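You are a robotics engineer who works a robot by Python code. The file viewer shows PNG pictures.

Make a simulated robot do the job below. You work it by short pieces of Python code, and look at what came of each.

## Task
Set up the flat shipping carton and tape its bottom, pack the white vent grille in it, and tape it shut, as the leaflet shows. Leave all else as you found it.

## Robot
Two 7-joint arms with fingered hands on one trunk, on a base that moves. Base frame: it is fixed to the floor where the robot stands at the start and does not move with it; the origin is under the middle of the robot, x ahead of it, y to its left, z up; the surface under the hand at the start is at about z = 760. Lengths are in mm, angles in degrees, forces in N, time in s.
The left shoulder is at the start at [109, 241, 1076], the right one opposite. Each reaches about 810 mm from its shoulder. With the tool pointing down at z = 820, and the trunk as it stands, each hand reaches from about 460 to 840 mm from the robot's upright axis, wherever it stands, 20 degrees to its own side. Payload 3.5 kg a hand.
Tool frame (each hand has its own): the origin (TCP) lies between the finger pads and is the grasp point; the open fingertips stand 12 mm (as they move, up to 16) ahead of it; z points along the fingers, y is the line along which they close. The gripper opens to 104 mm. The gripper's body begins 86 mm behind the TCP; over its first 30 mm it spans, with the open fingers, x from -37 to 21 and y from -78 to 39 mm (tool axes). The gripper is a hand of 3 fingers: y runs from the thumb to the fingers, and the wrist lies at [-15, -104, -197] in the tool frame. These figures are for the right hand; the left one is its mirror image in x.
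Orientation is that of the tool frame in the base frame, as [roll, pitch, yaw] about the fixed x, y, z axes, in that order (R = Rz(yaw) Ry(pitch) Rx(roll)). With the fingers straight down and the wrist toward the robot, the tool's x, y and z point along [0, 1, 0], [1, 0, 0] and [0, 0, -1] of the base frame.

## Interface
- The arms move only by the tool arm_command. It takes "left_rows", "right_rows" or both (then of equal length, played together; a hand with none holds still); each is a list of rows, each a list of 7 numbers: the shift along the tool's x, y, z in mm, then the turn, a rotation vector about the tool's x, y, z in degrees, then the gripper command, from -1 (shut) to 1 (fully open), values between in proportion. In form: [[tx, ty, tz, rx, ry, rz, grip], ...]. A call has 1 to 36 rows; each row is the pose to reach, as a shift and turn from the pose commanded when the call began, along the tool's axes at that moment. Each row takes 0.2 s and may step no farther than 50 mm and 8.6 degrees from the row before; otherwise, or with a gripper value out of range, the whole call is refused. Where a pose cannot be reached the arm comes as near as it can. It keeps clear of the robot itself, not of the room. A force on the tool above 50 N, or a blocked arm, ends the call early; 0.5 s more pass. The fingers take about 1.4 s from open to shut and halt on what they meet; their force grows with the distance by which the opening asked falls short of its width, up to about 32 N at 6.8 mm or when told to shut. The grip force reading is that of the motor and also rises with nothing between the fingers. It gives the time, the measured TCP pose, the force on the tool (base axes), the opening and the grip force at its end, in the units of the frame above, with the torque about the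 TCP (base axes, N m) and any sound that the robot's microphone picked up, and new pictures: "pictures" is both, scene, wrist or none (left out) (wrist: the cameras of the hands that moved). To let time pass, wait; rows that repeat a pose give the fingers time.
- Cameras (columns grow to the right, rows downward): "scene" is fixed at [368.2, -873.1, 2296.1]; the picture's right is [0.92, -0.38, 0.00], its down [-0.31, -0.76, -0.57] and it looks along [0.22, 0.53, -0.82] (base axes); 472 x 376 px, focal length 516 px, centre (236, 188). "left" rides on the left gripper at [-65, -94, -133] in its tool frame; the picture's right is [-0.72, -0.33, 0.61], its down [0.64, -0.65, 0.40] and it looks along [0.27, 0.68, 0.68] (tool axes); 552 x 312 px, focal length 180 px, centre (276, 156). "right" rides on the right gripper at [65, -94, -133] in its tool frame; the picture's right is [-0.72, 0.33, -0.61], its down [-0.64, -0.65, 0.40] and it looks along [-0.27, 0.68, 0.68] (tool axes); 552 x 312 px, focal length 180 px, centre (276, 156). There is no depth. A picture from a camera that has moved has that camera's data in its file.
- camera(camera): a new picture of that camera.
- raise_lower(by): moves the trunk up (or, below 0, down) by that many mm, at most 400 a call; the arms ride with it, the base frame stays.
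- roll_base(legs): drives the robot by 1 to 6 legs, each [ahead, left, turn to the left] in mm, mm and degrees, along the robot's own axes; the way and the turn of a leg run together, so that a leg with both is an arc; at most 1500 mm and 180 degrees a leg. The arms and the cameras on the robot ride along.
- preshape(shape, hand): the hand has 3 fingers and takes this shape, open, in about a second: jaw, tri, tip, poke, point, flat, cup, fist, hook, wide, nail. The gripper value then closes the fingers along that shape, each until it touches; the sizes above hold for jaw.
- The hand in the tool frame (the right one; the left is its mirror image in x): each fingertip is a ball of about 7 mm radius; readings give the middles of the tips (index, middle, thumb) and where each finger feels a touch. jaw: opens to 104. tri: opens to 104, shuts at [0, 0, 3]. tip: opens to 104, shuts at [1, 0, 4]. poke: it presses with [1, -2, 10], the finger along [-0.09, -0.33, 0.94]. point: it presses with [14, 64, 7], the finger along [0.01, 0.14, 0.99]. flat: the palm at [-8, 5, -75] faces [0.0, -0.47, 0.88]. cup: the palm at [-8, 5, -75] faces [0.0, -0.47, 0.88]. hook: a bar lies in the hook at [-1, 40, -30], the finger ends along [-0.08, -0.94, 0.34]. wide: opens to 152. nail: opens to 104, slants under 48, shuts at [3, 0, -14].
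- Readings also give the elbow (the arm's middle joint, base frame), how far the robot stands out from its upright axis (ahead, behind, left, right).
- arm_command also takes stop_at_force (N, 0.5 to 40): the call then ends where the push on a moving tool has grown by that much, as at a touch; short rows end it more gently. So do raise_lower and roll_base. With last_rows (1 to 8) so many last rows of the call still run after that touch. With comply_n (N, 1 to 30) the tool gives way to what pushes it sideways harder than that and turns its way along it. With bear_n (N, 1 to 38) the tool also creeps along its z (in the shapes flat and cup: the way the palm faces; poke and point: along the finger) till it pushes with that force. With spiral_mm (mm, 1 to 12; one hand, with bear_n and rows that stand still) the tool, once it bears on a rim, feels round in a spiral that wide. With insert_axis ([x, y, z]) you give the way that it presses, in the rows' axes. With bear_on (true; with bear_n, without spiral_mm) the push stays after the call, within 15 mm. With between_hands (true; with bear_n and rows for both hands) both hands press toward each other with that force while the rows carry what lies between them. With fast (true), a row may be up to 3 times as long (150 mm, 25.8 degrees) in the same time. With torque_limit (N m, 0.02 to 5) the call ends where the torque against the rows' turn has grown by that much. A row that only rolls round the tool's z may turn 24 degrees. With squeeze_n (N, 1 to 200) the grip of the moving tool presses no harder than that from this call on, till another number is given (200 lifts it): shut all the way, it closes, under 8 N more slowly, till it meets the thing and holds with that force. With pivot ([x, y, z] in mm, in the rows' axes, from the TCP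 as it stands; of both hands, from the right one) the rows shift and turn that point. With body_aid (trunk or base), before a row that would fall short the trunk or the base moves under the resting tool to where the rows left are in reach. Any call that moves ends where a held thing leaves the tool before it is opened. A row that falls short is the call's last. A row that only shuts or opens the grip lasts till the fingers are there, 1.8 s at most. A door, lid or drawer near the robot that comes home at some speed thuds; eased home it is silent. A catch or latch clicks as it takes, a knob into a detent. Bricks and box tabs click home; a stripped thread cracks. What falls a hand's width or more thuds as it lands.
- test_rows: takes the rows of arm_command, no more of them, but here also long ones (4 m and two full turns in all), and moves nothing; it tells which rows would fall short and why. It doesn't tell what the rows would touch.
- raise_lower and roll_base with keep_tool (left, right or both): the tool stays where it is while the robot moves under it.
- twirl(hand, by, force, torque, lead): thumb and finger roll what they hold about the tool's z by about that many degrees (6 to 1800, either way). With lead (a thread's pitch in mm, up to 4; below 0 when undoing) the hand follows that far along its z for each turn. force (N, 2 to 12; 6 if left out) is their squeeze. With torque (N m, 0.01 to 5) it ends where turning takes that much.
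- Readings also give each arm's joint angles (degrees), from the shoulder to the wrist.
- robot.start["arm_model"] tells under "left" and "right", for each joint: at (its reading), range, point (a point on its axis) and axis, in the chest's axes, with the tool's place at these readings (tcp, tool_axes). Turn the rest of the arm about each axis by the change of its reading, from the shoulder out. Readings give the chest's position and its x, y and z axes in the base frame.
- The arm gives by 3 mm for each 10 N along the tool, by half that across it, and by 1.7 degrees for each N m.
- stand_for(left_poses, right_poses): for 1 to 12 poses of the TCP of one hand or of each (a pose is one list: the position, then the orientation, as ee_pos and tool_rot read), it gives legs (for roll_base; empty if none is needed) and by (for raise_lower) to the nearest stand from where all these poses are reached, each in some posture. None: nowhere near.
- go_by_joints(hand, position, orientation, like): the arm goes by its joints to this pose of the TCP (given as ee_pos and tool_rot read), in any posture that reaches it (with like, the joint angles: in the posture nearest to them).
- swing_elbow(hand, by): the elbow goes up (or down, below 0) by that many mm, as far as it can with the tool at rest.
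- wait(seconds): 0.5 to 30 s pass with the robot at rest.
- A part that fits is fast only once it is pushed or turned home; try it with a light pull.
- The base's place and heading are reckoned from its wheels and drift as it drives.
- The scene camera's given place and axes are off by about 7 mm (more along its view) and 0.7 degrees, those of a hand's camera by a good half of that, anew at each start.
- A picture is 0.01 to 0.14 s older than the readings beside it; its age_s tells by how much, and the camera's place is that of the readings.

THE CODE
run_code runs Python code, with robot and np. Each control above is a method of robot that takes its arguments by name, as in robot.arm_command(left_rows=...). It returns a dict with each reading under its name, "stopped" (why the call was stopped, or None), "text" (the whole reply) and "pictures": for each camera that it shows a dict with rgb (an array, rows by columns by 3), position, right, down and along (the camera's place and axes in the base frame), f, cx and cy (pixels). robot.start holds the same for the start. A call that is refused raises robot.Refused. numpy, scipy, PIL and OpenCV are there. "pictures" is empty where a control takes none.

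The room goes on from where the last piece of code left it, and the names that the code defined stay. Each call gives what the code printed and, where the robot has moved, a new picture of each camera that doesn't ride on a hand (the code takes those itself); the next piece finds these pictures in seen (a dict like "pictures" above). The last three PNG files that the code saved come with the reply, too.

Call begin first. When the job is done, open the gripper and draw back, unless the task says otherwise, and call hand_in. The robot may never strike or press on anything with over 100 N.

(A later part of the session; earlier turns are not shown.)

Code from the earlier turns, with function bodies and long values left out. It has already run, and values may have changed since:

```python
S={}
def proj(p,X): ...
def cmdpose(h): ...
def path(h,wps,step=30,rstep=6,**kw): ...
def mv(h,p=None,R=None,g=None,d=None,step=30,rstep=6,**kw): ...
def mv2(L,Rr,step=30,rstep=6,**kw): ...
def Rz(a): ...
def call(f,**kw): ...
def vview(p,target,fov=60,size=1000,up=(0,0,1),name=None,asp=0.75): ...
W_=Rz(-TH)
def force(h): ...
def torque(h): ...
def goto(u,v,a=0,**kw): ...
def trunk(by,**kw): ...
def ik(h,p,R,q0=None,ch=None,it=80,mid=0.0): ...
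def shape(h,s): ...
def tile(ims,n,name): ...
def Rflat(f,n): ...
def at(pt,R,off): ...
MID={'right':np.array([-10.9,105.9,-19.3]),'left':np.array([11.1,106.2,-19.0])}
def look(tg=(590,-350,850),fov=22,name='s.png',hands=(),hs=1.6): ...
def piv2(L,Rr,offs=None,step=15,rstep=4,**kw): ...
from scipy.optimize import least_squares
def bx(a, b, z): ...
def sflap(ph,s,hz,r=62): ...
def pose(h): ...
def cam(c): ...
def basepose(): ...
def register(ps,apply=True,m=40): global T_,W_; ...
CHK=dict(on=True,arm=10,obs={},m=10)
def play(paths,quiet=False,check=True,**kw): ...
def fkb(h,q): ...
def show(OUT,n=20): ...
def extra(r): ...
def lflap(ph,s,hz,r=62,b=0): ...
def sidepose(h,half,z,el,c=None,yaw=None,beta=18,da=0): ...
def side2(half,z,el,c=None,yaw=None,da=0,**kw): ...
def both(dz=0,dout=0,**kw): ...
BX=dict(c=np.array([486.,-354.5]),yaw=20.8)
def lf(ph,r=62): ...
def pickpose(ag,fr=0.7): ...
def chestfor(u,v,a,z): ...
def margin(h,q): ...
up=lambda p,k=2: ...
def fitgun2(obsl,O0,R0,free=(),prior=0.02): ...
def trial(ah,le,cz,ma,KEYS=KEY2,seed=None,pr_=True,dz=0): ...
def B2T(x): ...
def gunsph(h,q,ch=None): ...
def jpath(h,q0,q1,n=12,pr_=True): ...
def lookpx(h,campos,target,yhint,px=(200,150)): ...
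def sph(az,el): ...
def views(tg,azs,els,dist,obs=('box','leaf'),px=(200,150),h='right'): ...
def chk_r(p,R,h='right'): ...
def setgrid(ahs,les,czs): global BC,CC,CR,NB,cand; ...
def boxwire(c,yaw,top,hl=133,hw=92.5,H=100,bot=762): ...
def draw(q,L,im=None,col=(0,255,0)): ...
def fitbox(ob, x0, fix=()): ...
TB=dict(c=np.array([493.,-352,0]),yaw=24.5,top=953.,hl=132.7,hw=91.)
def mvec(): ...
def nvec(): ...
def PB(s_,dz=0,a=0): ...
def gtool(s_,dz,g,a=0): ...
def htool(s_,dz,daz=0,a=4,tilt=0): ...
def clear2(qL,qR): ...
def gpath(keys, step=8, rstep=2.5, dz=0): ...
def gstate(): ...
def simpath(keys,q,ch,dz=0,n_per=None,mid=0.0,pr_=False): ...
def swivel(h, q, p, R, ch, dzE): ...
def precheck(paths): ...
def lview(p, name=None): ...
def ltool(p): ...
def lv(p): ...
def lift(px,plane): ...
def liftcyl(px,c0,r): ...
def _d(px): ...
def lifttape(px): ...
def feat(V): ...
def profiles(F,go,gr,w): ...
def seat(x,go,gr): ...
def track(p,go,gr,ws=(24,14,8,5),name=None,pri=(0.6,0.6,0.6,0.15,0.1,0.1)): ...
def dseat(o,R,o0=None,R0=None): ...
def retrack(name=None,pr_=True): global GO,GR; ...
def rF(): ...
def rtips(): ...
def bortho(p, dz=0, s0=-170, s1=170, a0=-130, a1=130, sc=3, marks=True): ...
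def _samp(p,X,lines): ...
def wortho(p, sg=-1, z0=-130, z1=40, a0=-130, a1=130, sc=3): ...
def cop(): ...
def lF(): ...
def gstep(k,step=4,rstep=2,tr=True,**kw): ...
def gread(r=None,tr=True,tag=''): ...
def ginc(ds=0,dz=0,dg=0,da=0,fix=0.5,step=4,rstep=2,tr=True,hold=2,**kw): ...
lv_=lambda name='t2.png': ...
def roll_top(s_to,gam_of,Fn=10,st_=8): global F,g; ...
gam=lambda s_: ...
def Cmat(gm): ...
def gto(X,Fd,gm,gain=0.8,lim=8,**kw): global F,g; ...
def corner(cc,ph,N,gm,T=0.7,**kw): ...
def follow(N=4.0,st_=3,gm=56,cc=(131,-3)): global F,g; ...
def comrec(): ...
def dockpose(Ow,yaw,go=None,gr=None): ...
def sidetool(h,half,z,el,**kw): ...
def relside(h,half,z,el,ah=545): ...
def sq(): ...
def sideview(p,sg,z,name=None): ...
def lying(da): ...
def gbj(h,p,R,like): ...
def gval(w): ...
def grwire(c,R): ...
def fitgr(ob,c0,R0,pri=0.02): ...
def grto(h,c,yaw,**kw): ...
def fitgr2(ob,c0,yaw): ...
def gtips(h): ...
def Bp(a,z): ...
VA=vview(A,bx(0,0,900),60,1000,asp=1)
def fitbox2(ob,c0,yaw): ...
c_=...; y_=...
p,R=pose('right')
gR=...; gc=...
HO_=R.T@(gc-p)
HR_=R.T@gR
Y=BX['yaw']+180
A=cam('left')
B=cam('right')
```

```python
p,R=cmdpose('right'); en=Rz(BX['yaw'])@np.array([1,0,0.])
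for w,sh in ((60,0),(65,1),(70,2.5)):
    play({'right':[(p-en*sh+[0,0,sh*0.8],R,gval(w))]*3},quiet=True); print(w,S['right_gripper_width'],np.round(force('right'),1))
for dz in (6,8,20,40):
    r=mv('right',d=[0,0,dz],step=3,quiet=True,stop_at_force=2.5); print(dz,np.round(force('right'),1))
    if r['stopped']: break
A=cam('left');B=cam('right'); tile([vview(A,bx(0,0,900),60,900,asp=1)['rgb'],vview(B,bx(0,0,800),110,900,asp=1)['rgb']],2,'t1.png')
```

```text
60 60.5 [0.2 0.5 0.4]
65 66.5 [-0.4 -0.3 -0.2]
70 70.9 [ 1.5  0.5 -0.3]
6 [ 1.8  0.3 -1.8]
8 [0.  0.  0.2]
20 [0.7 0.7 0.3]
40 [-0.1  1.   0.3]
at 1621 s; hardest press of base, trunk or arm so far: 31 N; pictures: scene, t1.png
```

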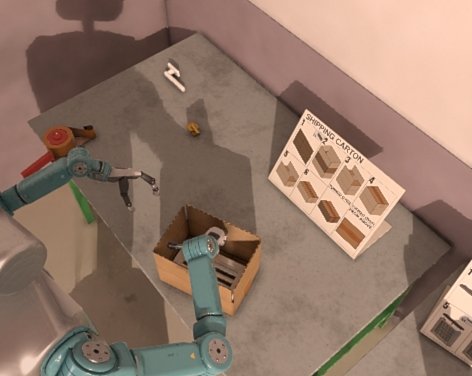

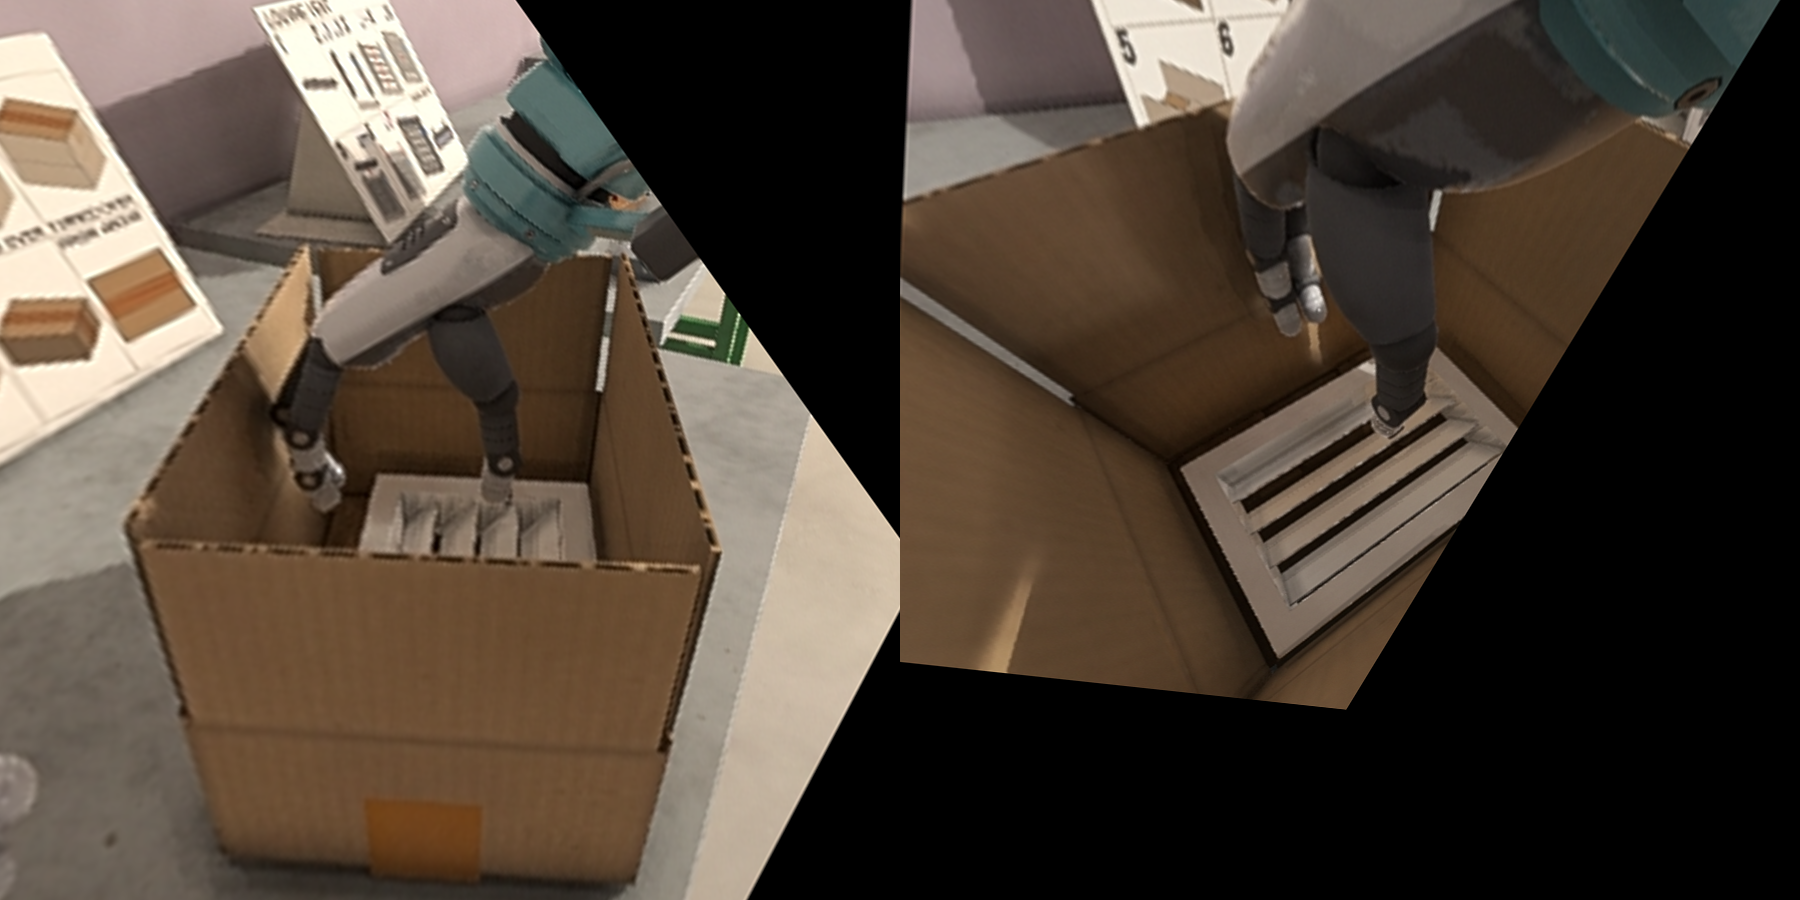

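```python
mv('right',d=-en*6+np.array([0,0,150]),step=10,quiet=True,stop_at_force=3)
import linecache
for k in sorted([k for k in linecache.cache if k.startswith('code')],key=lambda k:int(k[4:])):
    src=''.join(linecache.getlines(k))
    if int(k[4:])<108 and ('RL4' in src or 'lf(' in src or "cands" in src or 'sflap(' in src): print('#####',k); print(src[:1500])
```

```text
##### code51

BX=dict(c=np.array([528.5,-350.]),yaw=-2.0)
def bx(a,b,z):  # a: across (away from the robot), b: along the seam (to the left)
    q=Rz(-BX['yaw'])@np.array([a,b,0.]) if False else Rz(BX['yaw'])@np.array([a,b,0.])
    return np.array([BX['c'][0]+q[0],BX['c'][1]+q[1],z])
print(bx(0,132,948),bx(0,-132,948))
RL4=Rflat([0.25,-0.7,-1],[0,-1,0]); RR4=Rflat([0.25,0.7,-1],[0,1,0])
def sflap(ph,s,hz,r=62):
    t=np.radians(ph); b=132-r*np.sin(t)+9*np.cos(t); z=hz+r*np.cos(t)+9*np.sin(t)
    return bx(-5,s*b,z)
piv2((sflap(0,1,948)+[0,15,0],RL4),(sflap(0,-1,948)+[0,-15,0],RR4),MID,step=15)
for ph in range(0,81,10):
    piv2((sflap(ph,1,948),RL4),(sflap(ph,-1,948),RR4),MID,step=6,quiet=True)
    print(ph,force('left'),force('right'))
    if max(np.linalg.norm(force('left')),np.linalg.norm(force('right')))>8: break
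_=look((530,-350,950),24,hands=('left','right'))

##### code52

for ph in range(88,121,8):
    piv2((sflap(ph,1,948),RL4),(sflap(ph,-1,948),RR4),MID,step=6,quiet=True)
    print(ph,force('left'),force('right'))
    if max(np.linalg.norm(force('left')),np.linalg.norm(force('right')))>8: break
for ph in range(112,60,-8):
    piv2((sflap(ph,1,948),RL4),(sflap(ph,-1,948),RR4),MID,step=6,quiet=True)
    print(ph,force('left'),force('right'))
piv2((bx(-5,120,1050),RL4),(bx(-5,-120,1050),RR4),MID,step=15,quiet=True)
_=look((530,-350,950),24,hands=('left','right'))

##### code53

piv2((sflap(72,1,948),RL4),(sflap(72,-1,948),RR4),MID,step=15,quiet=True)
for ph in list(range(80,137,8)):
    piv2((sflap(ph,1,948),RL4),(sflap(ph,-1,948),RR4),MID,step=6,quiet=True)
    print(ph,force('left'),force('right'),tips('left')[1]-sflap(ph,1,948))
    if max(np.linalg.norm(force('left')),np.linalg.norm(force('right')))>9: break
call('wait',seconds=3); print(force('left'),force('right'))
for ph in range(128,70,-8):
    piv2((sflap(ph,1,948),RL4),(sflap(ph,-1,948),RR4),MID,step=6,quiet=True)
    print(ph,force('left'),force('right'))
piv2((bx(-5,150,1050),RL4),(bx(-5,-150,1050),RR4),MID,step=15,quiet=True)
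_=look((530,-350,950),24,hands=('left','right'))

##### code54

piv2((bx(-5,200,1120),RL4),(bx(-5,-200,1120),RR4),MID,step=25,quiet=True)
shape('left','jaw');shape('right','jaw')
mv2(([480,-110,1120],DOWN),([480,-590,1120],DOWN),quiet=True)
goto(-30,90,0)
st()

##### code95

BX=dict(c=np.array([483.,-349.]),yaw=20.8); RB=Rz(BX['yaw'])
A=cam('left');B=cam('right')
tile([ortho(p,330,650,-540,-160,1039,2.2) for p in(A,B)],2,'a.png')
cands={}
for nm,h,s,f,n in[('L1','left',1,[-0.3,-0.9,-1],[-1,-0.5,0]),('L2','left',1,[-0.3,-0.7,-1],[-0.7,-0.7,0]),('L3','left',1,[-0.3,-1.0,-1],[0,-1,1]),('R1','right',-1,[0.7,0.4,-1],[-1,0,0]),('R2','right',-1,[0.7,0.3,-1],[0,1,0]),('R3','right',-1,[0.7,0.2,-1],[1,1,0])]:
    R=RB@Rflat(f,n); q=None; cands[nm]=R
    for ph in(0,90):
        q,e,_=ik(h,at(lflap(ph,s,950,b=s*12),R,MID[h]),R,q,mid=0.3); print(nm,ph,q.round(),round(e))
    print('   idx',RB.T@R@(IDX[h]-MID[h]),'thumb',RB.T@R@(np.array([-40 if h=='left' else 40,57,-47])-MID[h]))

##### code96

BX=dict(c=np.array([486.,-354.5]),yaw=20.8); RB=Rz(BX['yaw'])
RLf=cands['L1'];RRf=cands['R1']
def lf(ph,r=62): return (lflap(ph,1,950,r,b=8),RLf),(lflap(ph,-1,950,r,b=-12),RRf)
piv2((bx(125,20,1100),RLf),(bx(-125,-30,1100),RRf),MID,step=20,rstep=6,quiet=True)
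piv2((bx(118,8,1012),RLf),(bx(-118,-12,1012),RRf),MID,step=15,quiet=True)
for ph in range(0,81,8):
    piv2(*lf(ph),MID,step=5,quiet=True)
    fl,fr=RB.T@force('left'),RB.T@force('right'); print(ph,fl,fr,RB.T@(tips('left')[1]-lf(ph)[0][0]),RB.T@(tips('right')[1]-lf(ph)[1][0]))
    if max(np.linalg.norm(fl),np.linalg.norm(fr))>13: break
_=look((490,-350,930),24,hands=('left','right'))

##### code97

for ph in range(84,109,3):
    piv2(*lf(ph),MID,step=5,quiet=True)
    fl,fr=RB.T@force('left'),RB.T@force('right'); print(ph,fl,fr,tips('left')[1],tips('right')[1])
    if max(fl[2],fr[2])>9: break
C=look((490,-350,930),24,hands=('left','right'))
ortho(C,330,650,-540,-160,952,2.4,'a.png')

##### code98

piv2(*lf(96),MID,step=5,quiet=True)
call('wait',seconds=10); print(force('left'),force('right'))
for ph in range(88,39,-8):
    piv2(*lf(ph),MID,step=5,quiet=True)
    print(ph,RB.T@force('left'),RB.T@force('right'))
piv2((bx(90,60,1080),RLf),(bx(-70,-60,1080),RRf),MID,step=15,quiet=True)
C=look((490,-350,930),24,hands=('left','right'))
at 1627 s; hardest press of base, trunk or arm so far: 31 N; pictures: scene
```

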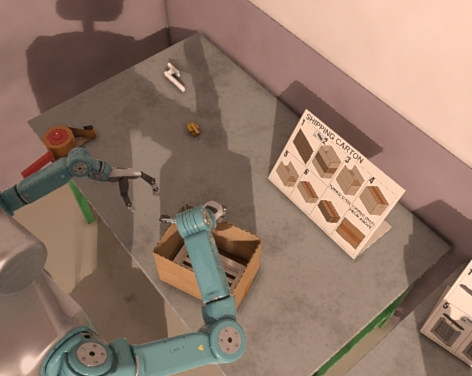

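```python
HZ=861
def orient():
    RB_=Rz(BX['yaw']); return (RB_@Rflat([0.25,-0.7,-1],[0,-1,0]),RB_@Rflat([0.25,0.7,-1],[0,1,0]),RB_@Rflat([-0.3,-0.9,-1],[-1,-0.5,0]),RB_@Rflat([0.7,0.4,-1],[-1,0,0]))
RLs,RRs,RLf,RRf=orient()
def evalstand(bu,bv,hd,cz,seqs):
    ch=chestfor(bu,bv,hd,cz); mm=99; qs={}
    for h,seq in seqs.items():
        q=np.array([50,45,-30,100,60,-60,20.]); qs[h]=[]
        for i,(pt,R) in enumerate(seq):
            q,e1,e2_=ik(h,at(pt,R,MID[h]),R,q,ch,it=30,mid=0.3 if i==0 else 0); mm=min(mm,margin(h,q)-e1); qs[h].append(q)
    return round(mm),np.round(qs['left'][1]).tolist(),np.round(qs['right'][1]).tolist()
SS={'left':[(bx(-5,170,1000),RLs)]+[(sflap(p,1,HZ),RLs) for p in(0,122)],'right':[(bx(-5,-170,1000),RRs)]+[(sflap(p,-1,HZ),RRs) for p in(0,122)]}
SL={'left':[(bx(125,20,1000),RLf)]+[(lflap(p,1,HZ,b=8),RLf) for p in(0,95)],'right':[(bx(-125,-30,1000),RRf)]+[(lflap(p,-1,HZ,b=-12),RRf) for p in(0,95)]}
out=[]
for hd in (-15,-5,10,24):
  for D in (500,560):
    for le in (-60,0,60):
      for cz in (1130,1200,1270):
        bp=np.r_[BX['c'],0]-Rz(hd)@[D,le,0]
        if bp[0]>40: continue
        out.append((evalstand(bp[0],bp[1],hd,cz,SS),evalstand(bp[0],bp[1],hd,cz,SL),hd,np.round(bp[:2]),cz))
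for key in(lambda o:-min(o[0][0],o[1][0]),lambda o:-o[0][0],lambda o:-o[1][0]):
    for o in sorted(out,key=key)[:4]: print(o)
    print()
```

```text
((-1, [-1.0, 42.0, 6.0, 139.0, 73.0, -65.0, 144.0], [71.0, 19.0, -46.0, 47.0, 109.0, -97.0, 77.0]), (14, [66.0, 29.0, -44.0, 54.0, 112.0, -94.0, 56.0], [71.0, 36.0, -69.0, 122.0, 82.0, -83.0, 54.0]), -5, array([ -10., -361.]), 1200)
((-2, [-7.0, 35.0, 1.0, 127.0, 70.0, -60.0, 130.0], [68.0, 8.0, -36.0, 19.0, 93.0, -100.0, 58.0]), (8, [69.0, 13.0, -40.0, 11.0, 100.0, -99.0, 30.0], [55.0, 34.0, -69.0, 112.0, 73.0, -80.0, 44.0]), -5, array([ -10., -361.]), 1270)
((9, [39.0, 38.0, -18.0, 135.0, 76.0, -74.0, 155.0], [63.0, 51.0, -34.0, 86.0, 121.0, -90.0, 98.0]), (-4, [85.0, 5.0, -41.0, 35.0, 103.0, -104.0, 55.0], [78.0, 54.0, -56.0, 142.0, 93.0, -86.0, 72.0]), 10, array([  -9., -372.]), 1130)
((11, [32.0, 51.0, -10.0, 133.0, 90.0, -68.0, 145.0], [61.0, 43.0, -32.0, 91.0, 114.0, -86.0, 106.0]), (-4, [89.0, 16.0, -61.0, 38.0, 124.0, -102.0, 51.0], [85.0, 41.0, -65.0, 139.0, 88.0, -86.0, 83.0]), 10, array([   1., -431.]), 1130)

((34, [29.0, 36.0, -22.0, 91.0, 96.0, -75.0, 100.0], [27.0, 37.0, -21.0, 92.0, 96.0, -74.0, 101.0]), (-91, [72.0, 4.0, -40.0, 19.0, 88.0, -111.0, 27.0], [52.0, 33.0, -73.0, 127.0, 54.0, -82.0, 87.0]), 24, array([  37., -548.]), 1270)
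((33, [35.0, 43.0, -20.0, 104.0, 100.0, -76.0, 112.0], [34.0, 43.0, -19.0, 105.0, 99.0, -75.0, 114.0]), (-55, [84.0, 5.0, -62.0, 19.0, 116.0, -110.0, 32.0], [72.0, 33.0, -75.0, 136.0, 65.0, -85.0, 100.0]), 24, array([  37., -548.]), 1200)
((32, [30.0, 29.0, -25.0, 94.0, 88.0, -73.0, 106.0], [27.0, 43.0, -19.0, 87.0, 103.0, -77.0, 93.0]), (-91, [71.0, -1.0, -40.0, 19.0, 87.0, -106.0, 30.0], [44.0, 44.0, -64.0, 132.0, 57.0, -81.0, 78.0]), 24, array([  12., -493.]), 1270)
((31, [37.0, 35.0, -24.0, 106.0, 91.0, -74.0, 120.0], [32.0, 49.0, -16.0, 100.0, 107.0, -78.0, 105.0]), (-72, [81.0, -2.0, -38.0, 19.0, 90.0, -110.0, 36.0], [63.0, 45.0, -64.0, 141.0, 68.0, -86.0, 90.0]), 24, array([  12., -493.]), 1200)

((-55, [-11.0, 9.0, -6.0, 138.0, 36.0, -71.0, 138.0], [70.0, 12.0, -35.0, 19.0, 88.0, -111.0, 52.0]), (26, [49.0, 22.0, -35.0, 59.0, 99.0, -81.0, 60.0], [55.0, 44.0, -65.0, 108.0, 84.0, -81.0, 20.0]), -15, array([  10., -215.]), 1270)
((-62, [-10.0, -0.0, -16.0, 136.0, 23.0, -71.0, 138.0], [74.0, 19.0, -58.0, 19.0, 112.0, -110.0, 49.0]), (25, [48.0, 16.0, -35.0, 60.0, 94.0, -78.0, 64.0], [52.0, 52.0, -60.0, 108.0, 87.0, -82.0, 11.0]), -15, array([  26., -157.]), 1270)
((-55, [-14.0, 19.0, 3.0, 137.0, 50.0, -67.0, 137.0], [70.0, 6.0, -35.0, 19.0, 87.0, -106.0, 55.0]), (24, [50.0, 28.0, -36.0, 55.0, 104.0, -85.0, 55.0], [59.0, 34.0, -69.0, 105.0, 81.0, -81.0, 27.0]), -15, array([  -5., -273.]), 1270)
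((-57, [4.0, 14.0, -6.0, 142.0, 43.0, -79.0, 147.0], [87.0, 15.0, -84.0, 19.0, 140.0, -107.0, 54.0]), (23, [54.0, 29.0, -34.0, 77.0, 101.0, -82.0, 75.0], [70.0, 48.0, -65.0, 117.0, 92.0, -85.0, 28.0]), -15, array([  10., -215.]), 1200)
at 1627 s; hardest press of base, trunk or arm so far: 31 N; pictures: none, as the robot has not moved
```

```python
b=basepose(); dY=b[2]-BX['yaw']
mv('left',d=[0,40,140],quiet=True)
piv2((B2T([520,230,1090]),Rz(dY)@RLs),(B2T([520,-230,1090]),Rz(dY)@RRs),MID,step=25,rstep=6)
shape('left','flat'); shape('right','flat')
goto(-60,-560,24); goto(20,-545,24)
A=cam('left');B=cam('right'); register([A,B],m=60)
piv2((bx(-5,200,1030),RLs),(bx(-5,-200,1030),RRs),MID,step=25,rstep=6)
A=cam('left');B=cam('right'); L=boxwire(BX['c'],BX['yaw'],952,TB['hl'],TB['hw'],90)
VA=vview(A,bx(0,0,880),70,900,asp=1); VB=vview(B,bx(0,0,880),70,900,asp=1); tile([draw(VA,L),draw(VB,L)],2,'t1.png'); s=look(bx(0,0,880),20)
```

```text
left p [ 415.7  -17.  1198.6] z [0.16, -0.98, 0.1] y [0.26, -0.06, -0.96] F [ 0.3 -0.1  0.5] T [0.03, 0.0, -0.04] w 71.5 gf 0.1 j [ 49  40  -8  87 102 -98 112]
  right p [ 498.6 -452.7 1197.2] z [-0.21, 0.97, 0.1] y [0.22, 0.15, -0.96] F [ 0.  -0.7  0.4] T [0.02, 0.03, 0.01] w 70.1 gf 0.1 j [ 49  41  -9  88 103 -96 112]
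base [ -58.2 -567.4   24.4]
base [  18.9 -540.4   24.3]
register n [87, 4] shift [1.91, 0.64, -0.43] sd [0.31, 1.43, 0.09] med px 0.12
  left p [ 396.2 -175.6 1138.3] z [0.37, -0.92, 0.1] y [0.27, -0.0, -0.96] F [-1.4 -1.1  1.1] T [0.0, 0.02, -0.04] w 0.0 gf 0.0 j [ 39  37  -9  94  98 -91 110]
  right p [ 551.  -528.8 1136.9] z [-0.42, 0.9, 0.1] y [0.18, 0.19, -0.96] F [-0.4  0.3  0.6] T [0.01, 0.01, 0.02] w 0.0 gf 0.0 j [ 38  40  -9  93 101 -91 108]
at 1641 s; hardest press of base, trunk or arm so far: 31 N; pictures: scene, t1.png, s.png
```

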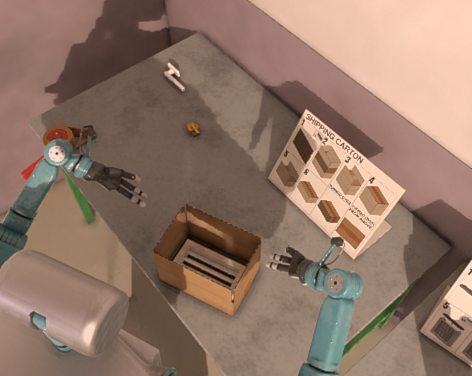

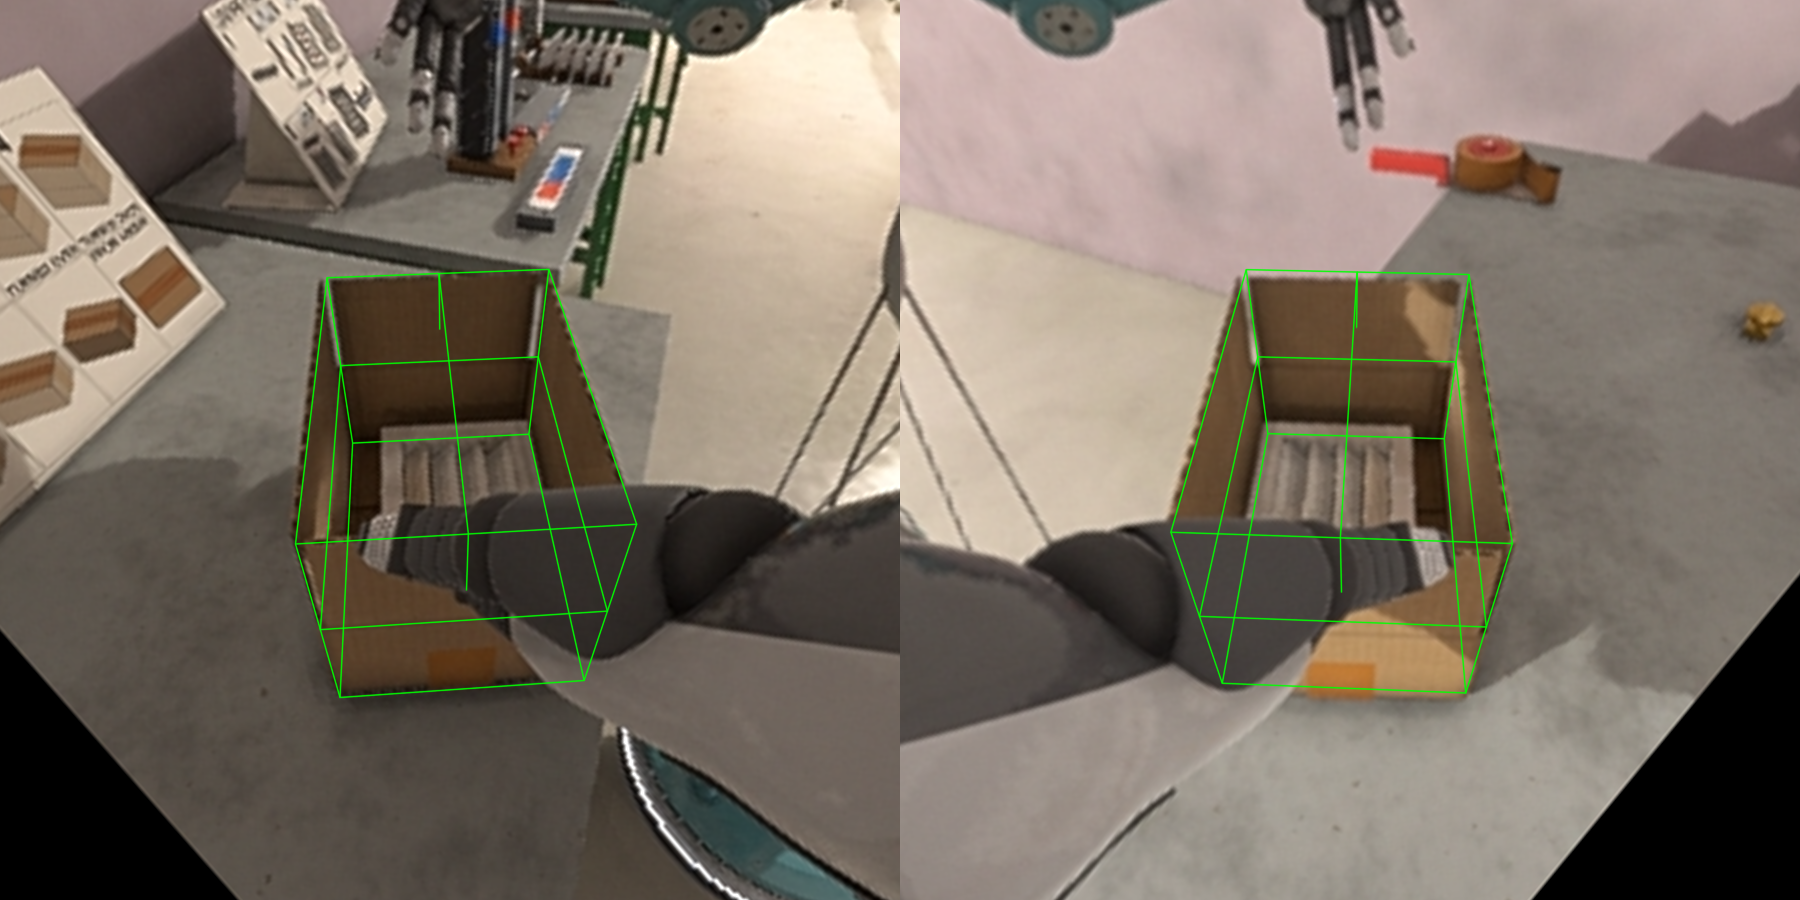

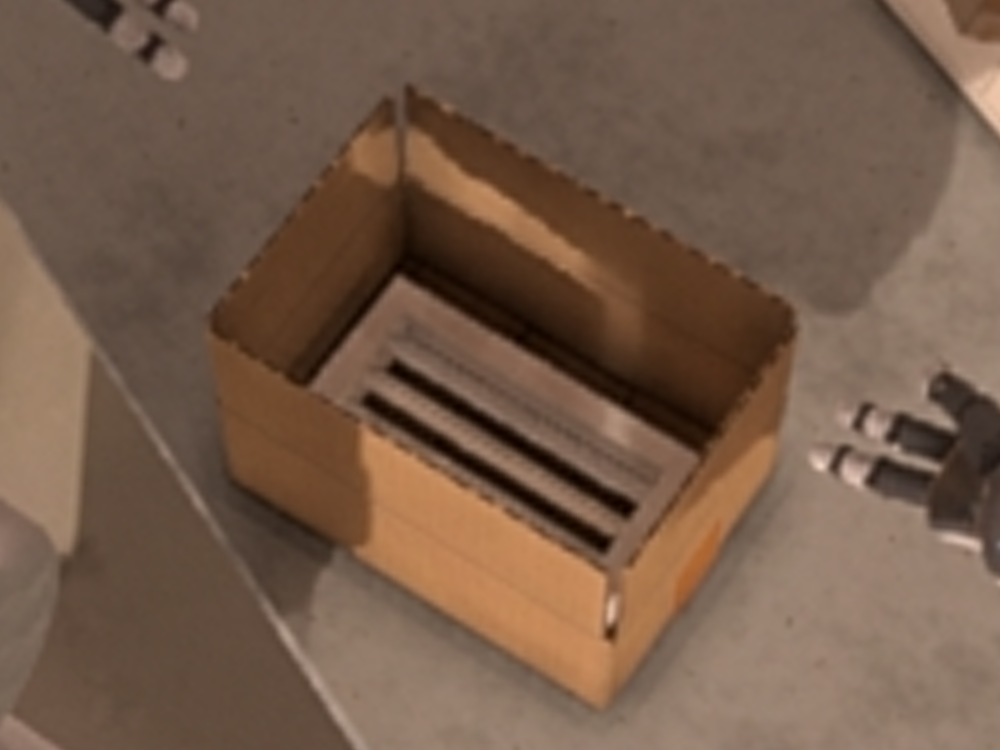

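```python
BX['c']=BX['c']-2*(Rz(BX['yaw'])@[0,1,0])[:2]; RB=Rz(BX['yaw']); eb=RB@np.array([0,1,0.])
piv2((sflap(0,1,HZ)+eb*20,RLs),(sflap(0,-1,HZ)-eb*20,RRs),MID,step=15,quiet=True)
for ph in list(range(0,111,10))+[116,121,125]:
    piv2((sflap(ph,1,HZ),RLs),(sflap(ph,-1,HZ),RRs),MID,step=6,quiet=True)
    fl,fr=RB.T@force('left'),RB.T@force('right'); print(ph,fl,fr)
    if max(np.linalg.norm(fl),np.linalg.norm(fr))>8: break
PH=ph; call('wait',seconds=4); s=look(bx(0,0,860),20)
```

```text
0 [-0.9  0.1  0.1] [-0.1 -0.1 -0.4]
10 [0.4 2.1 0.6] [ 0.  -2.1  2. ]
20 [0.4 1.7 1.9] [-0.7 -4.5  1.5]
30 [-0.5  5.   1.7] [-0.4 -4.7  0.9]
40 [-0.3  5.1  1.5] [ 0.2 -5.8  1.8]
50 [0.7 4.9 1.8] [-0.3 -4.8  2.2]
60 [-0.8  5.1  2.3] [ 0.  -3.3  2.5]
70 [-0.3  3.   3.7] [-1.2 -1.2  3.9]
80 [-0.8 -1.2  4.5] [ 0.1 -1.3  4.1]
90 [-0.5 -0.2  4. ] [-0.4 -0.9  3.6]
100 [-1.3 -0.2  2.8] [ 0.5 -1.6  2.6]
110 [-0.4  0.   3.6] [ 1.1 -0.7  3.9]
116 [ 0.5 -0.   4.6] [-0.2  1.2  3. ]
121 [ 0.7 -1.9  2.5] [-0.7  0.8  3.5]
125 [ 1.1 -0.2  2.9] [0.1 0.9 3.5]
at 1661 s; hardest press of base, trunk or arm so far: 31 N; pictures: scene, s.png
```

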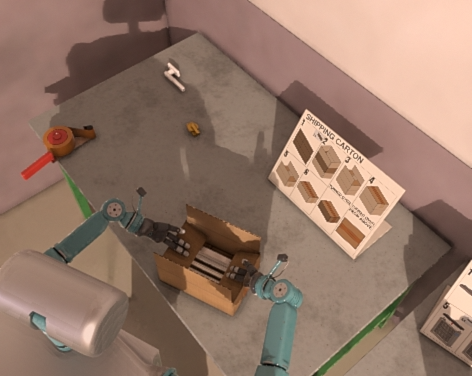

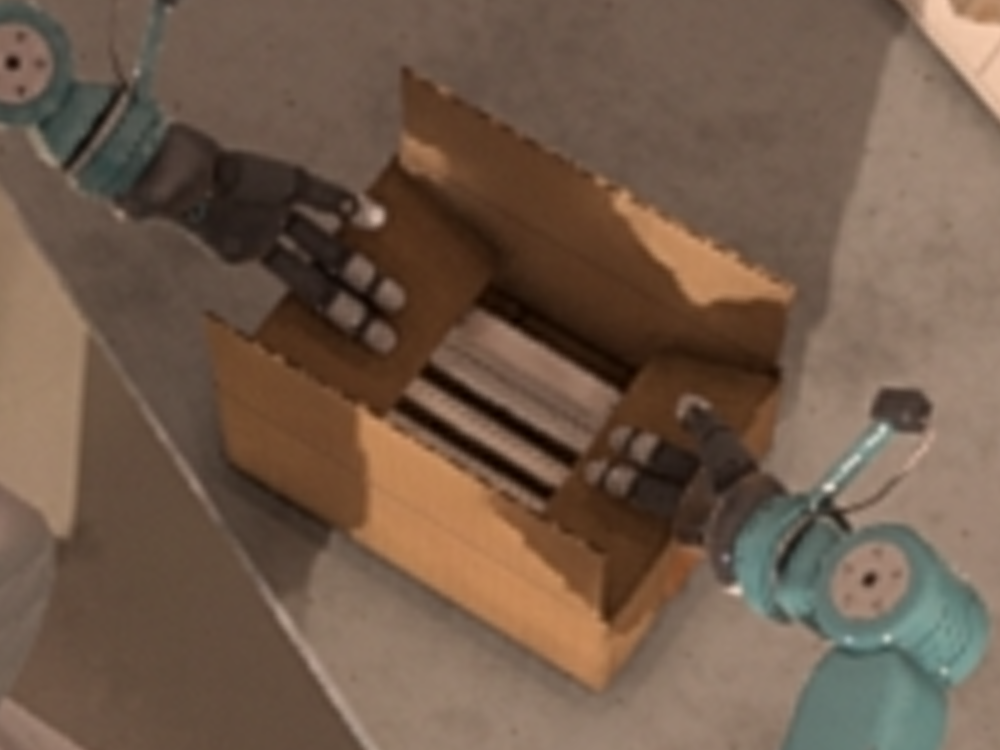

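```python
import linecache, inspect
names=[k for k in linecache.cache.keys() if str(k).startswith('code')]
print(len(names), names[-5:])
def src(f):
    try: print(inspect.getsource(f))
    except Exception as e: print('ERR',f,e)
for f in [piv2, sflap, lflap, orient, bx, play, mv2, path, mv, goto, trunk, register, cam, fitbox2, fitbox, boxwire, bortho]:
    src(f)
print(BX,HZ,MID,TB)
```

```text
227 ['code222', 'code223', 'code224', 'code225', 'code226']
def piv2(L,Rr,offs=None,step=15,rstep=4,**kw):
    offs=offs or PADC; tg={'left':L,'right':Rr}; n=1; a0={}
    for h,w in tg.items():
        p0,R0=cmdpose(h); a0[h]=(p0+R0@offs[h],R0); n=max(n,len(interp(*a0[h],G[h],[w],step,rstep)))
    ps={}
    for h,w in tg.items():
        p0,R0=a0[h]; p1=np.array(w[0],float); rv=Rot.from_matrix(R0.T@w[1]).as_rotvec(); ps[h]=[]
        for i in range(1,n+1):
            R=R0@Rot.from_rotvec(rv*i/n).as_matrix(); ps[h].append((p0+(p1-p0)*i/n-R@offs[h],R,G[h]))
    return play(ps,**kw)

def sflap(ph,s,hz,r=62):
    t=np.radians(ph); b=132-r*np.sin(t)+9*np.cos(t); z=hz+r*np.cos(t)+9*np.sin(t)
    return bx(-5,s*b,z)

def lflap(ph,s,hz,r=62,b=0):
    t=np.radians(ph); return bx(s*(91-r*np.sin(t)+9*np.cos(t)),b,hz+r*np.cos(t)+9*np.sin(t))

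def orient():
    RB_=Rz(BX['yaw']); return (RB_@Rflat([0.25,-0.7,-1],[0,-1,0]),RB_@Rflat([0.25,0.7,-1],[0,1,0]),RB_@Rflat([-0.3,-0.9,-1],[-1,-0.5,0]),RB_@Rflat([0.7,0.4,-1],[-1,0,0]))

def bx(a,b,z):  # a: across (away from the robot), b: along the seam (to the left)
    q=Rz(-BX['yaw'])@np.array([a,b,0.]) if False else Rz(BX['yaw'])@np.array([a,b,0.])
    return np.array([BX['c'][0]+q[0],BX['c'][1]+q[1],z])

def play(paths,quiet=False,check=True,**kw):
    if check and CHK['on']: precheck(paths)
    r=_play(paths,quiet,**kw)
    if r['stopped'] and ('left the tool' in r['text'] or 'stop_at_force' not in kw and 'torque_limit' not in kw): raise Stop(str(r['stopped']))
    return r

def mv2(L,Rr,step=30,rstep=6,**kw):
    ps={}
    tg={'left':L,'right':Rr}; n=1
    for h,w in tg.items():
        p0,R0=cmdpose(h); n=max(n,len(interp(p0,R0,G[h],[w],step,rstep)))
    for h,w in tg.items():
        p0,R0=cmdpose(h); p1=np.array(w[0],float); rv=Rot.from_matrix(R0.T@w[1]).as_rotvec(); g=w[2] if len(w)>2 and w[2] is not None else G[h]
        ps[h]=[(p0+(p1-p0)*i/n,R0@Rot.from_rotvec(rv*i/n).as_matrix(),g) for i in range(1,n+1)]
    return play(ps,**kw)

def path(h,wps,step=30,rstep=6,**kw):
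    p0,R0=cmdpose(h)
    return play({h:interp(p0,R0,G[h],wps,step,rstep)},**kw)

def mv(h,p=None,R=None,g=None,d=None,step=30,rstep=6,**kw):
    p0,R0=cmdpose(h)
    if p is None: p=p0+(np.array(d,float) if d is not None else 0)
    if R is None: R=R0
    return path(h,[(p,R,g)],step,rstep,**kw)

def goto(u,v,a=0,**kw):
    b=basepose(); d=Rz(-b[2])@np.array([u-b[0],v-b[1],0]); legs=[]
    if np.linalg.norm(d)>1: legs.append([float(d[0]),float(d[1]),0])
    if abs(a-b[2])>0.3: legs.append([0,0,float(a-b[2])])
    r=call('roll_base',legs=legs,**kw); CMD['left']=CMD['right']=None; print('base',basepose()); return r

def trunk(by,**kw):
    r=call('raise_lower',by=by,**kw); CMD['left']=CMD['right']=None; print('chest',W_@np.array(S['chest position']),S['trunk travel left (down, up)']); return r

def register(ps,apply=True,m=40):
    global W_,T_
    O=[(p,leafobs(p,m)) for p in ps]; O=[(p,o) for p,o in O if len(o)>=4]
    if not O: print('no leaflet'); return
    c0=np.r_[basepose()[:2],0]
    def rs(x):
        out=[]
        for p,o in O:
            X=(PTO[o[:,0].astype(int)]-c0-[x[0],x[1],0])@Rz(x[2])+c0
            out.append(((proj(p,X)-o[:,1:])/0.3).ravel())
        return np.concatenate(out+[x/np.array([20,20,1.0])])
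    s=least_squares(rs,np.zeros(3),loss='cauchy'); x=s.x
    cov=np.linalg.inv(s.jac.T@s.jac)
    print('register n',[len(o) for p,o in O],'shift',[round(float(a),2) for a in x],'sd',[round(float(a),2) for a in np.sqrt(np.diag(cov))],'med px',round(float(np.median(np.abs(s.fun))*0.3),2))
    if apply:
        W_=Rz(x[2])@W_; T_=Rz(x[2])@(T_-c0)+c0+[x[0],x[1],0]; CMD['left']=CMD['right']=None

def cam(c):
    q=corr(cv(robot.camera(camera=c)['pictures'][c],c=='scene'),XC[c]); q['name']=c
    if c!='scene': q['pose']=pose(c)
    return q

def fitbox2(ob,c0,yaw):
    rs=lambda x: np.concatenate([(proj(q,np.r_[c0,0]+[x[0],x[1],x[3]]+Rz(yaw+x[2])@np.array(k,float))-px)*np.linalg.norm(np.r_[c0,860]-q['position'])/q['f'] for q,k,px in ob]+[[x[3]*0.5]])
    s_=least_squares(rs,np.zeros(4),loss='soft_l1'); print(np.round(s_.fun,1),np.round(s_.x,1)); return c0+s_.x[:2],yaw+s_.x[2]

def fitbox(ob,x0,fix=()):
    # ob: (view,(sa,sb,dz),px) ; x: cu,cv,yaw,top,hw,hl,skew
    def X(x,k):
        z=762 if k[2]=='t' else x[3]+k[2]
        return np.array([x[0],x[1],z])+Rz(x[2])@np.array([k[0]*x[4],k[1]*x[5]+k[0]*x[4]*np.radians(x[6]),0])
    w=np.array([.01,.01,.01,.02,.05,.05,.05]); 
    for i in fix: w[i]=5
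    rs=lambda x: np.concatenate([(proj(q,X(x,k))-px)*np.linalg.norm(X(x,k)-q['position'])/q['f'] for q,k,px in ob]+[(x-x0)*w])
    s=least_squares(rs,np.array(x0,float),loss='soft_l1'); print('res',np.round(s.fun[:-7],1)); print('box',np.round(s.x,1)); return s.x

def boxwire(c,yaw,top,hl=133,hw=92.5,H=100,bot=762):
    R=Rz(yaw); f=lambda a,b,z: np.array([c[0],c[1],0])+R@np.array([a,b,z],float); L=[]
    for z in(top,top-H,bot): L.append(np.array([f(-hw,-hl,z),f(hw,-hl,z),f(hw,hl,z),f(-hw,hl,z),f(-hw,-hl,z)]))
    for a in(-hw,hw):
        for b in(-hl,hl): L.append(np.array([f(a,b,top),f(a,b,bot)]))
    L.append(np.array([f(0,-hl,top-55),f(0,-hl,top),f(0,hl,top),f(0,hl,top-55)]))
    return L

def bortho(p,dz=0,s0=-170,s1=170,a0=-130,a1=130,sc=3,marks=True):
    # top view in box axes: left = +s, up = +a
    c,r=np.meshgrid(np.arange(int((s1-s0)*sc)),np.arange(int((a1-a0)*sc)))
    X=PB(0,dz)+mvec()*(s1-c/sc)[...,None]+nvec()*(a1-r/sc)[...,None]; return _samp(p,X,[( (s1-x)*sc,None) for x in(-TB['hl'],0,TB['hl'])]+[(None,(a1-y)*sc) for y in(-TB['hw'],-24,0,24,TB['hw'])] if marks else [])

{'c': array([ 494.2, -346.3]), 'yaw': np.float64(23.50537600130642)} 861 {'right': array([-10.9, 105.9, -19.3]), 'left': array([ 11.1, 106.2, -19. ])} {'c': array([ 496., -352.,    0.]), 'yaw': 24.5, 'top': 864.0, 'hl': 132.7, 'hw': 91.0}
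at 1661 s; hardest press of base, trunk or arm so far: 31 N; pictures: none, as the robot has not moved
```

```python
for ph in (116,105,95,85,70):
    piv2((sflap(ph,1,HZ),RLs),(sflap(ph,-1,HZ),RRs),MID,step=6,quiet=True)
    fl,fr=RB.T@force('left'),RB.T@force('right'); print(ph,fl,fr)
piv2((bx(-5,150,990),RLs),(bx(-5,-150,990),RRs),MID,step=15,quiet=True)
piv2((bx(-5,200,1030),RLs),(bx(-5,-200,1030),RRs),MID,step=25,rstep=6)
A=cam('left');B=cam('right'); L=boxwire(BX['c'],BX['yaw'],952,TB['hl'],TB['hw'],90)
VA=vview(A,bx(0,0,880),70,900,asp=1); VB=vview(B,bx(0,0,880),70,900,asp=1); tile([draw(VA,L),draw(VB,L)],2,'t1.png'); s=look(bx(0,0,880),20)
```

```text
116 [ 0.7 -1.   1.7] [-0.3  2.4  1.2]
105 [0.1 0.1 1.3] [-0.1  0.9  0.9]
95 [-0.6 -1.4  0.1] [ 0.2 -0.2 -0.2]
85 [-0.   0.8  1. ] [-0.3 -0.6  0.8]
70 [ 0.5  0.2 -1. ] [ 0.5 -1.   0. ]
  left p [ 399.  -176.9 1137.6] z [0.37, -0.92, 0.1] y [0.26, -0.0, -0.96] F [-0.3  0.8 -0.6] T [0.0, 0.01, 0.01] w 0.0 gf 0.0 j [ 39  37  -9  94  98 -91 111]
  right p [ 552.1 -531.8 1136.7] z [-0.42, 0.9, 0.1] y [0.18, 0.19, -0.96] F [ 0.4 -0.4 -0.1] T [0.04, -0.02, -0.01] w 0.0 gf 0.1 j [ 38  40  -8  93 101 -91 108]
at 1669 s; hardest press of base, trunk or arm so far: 31 N; pictures: scene, t1.png, s.png
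```

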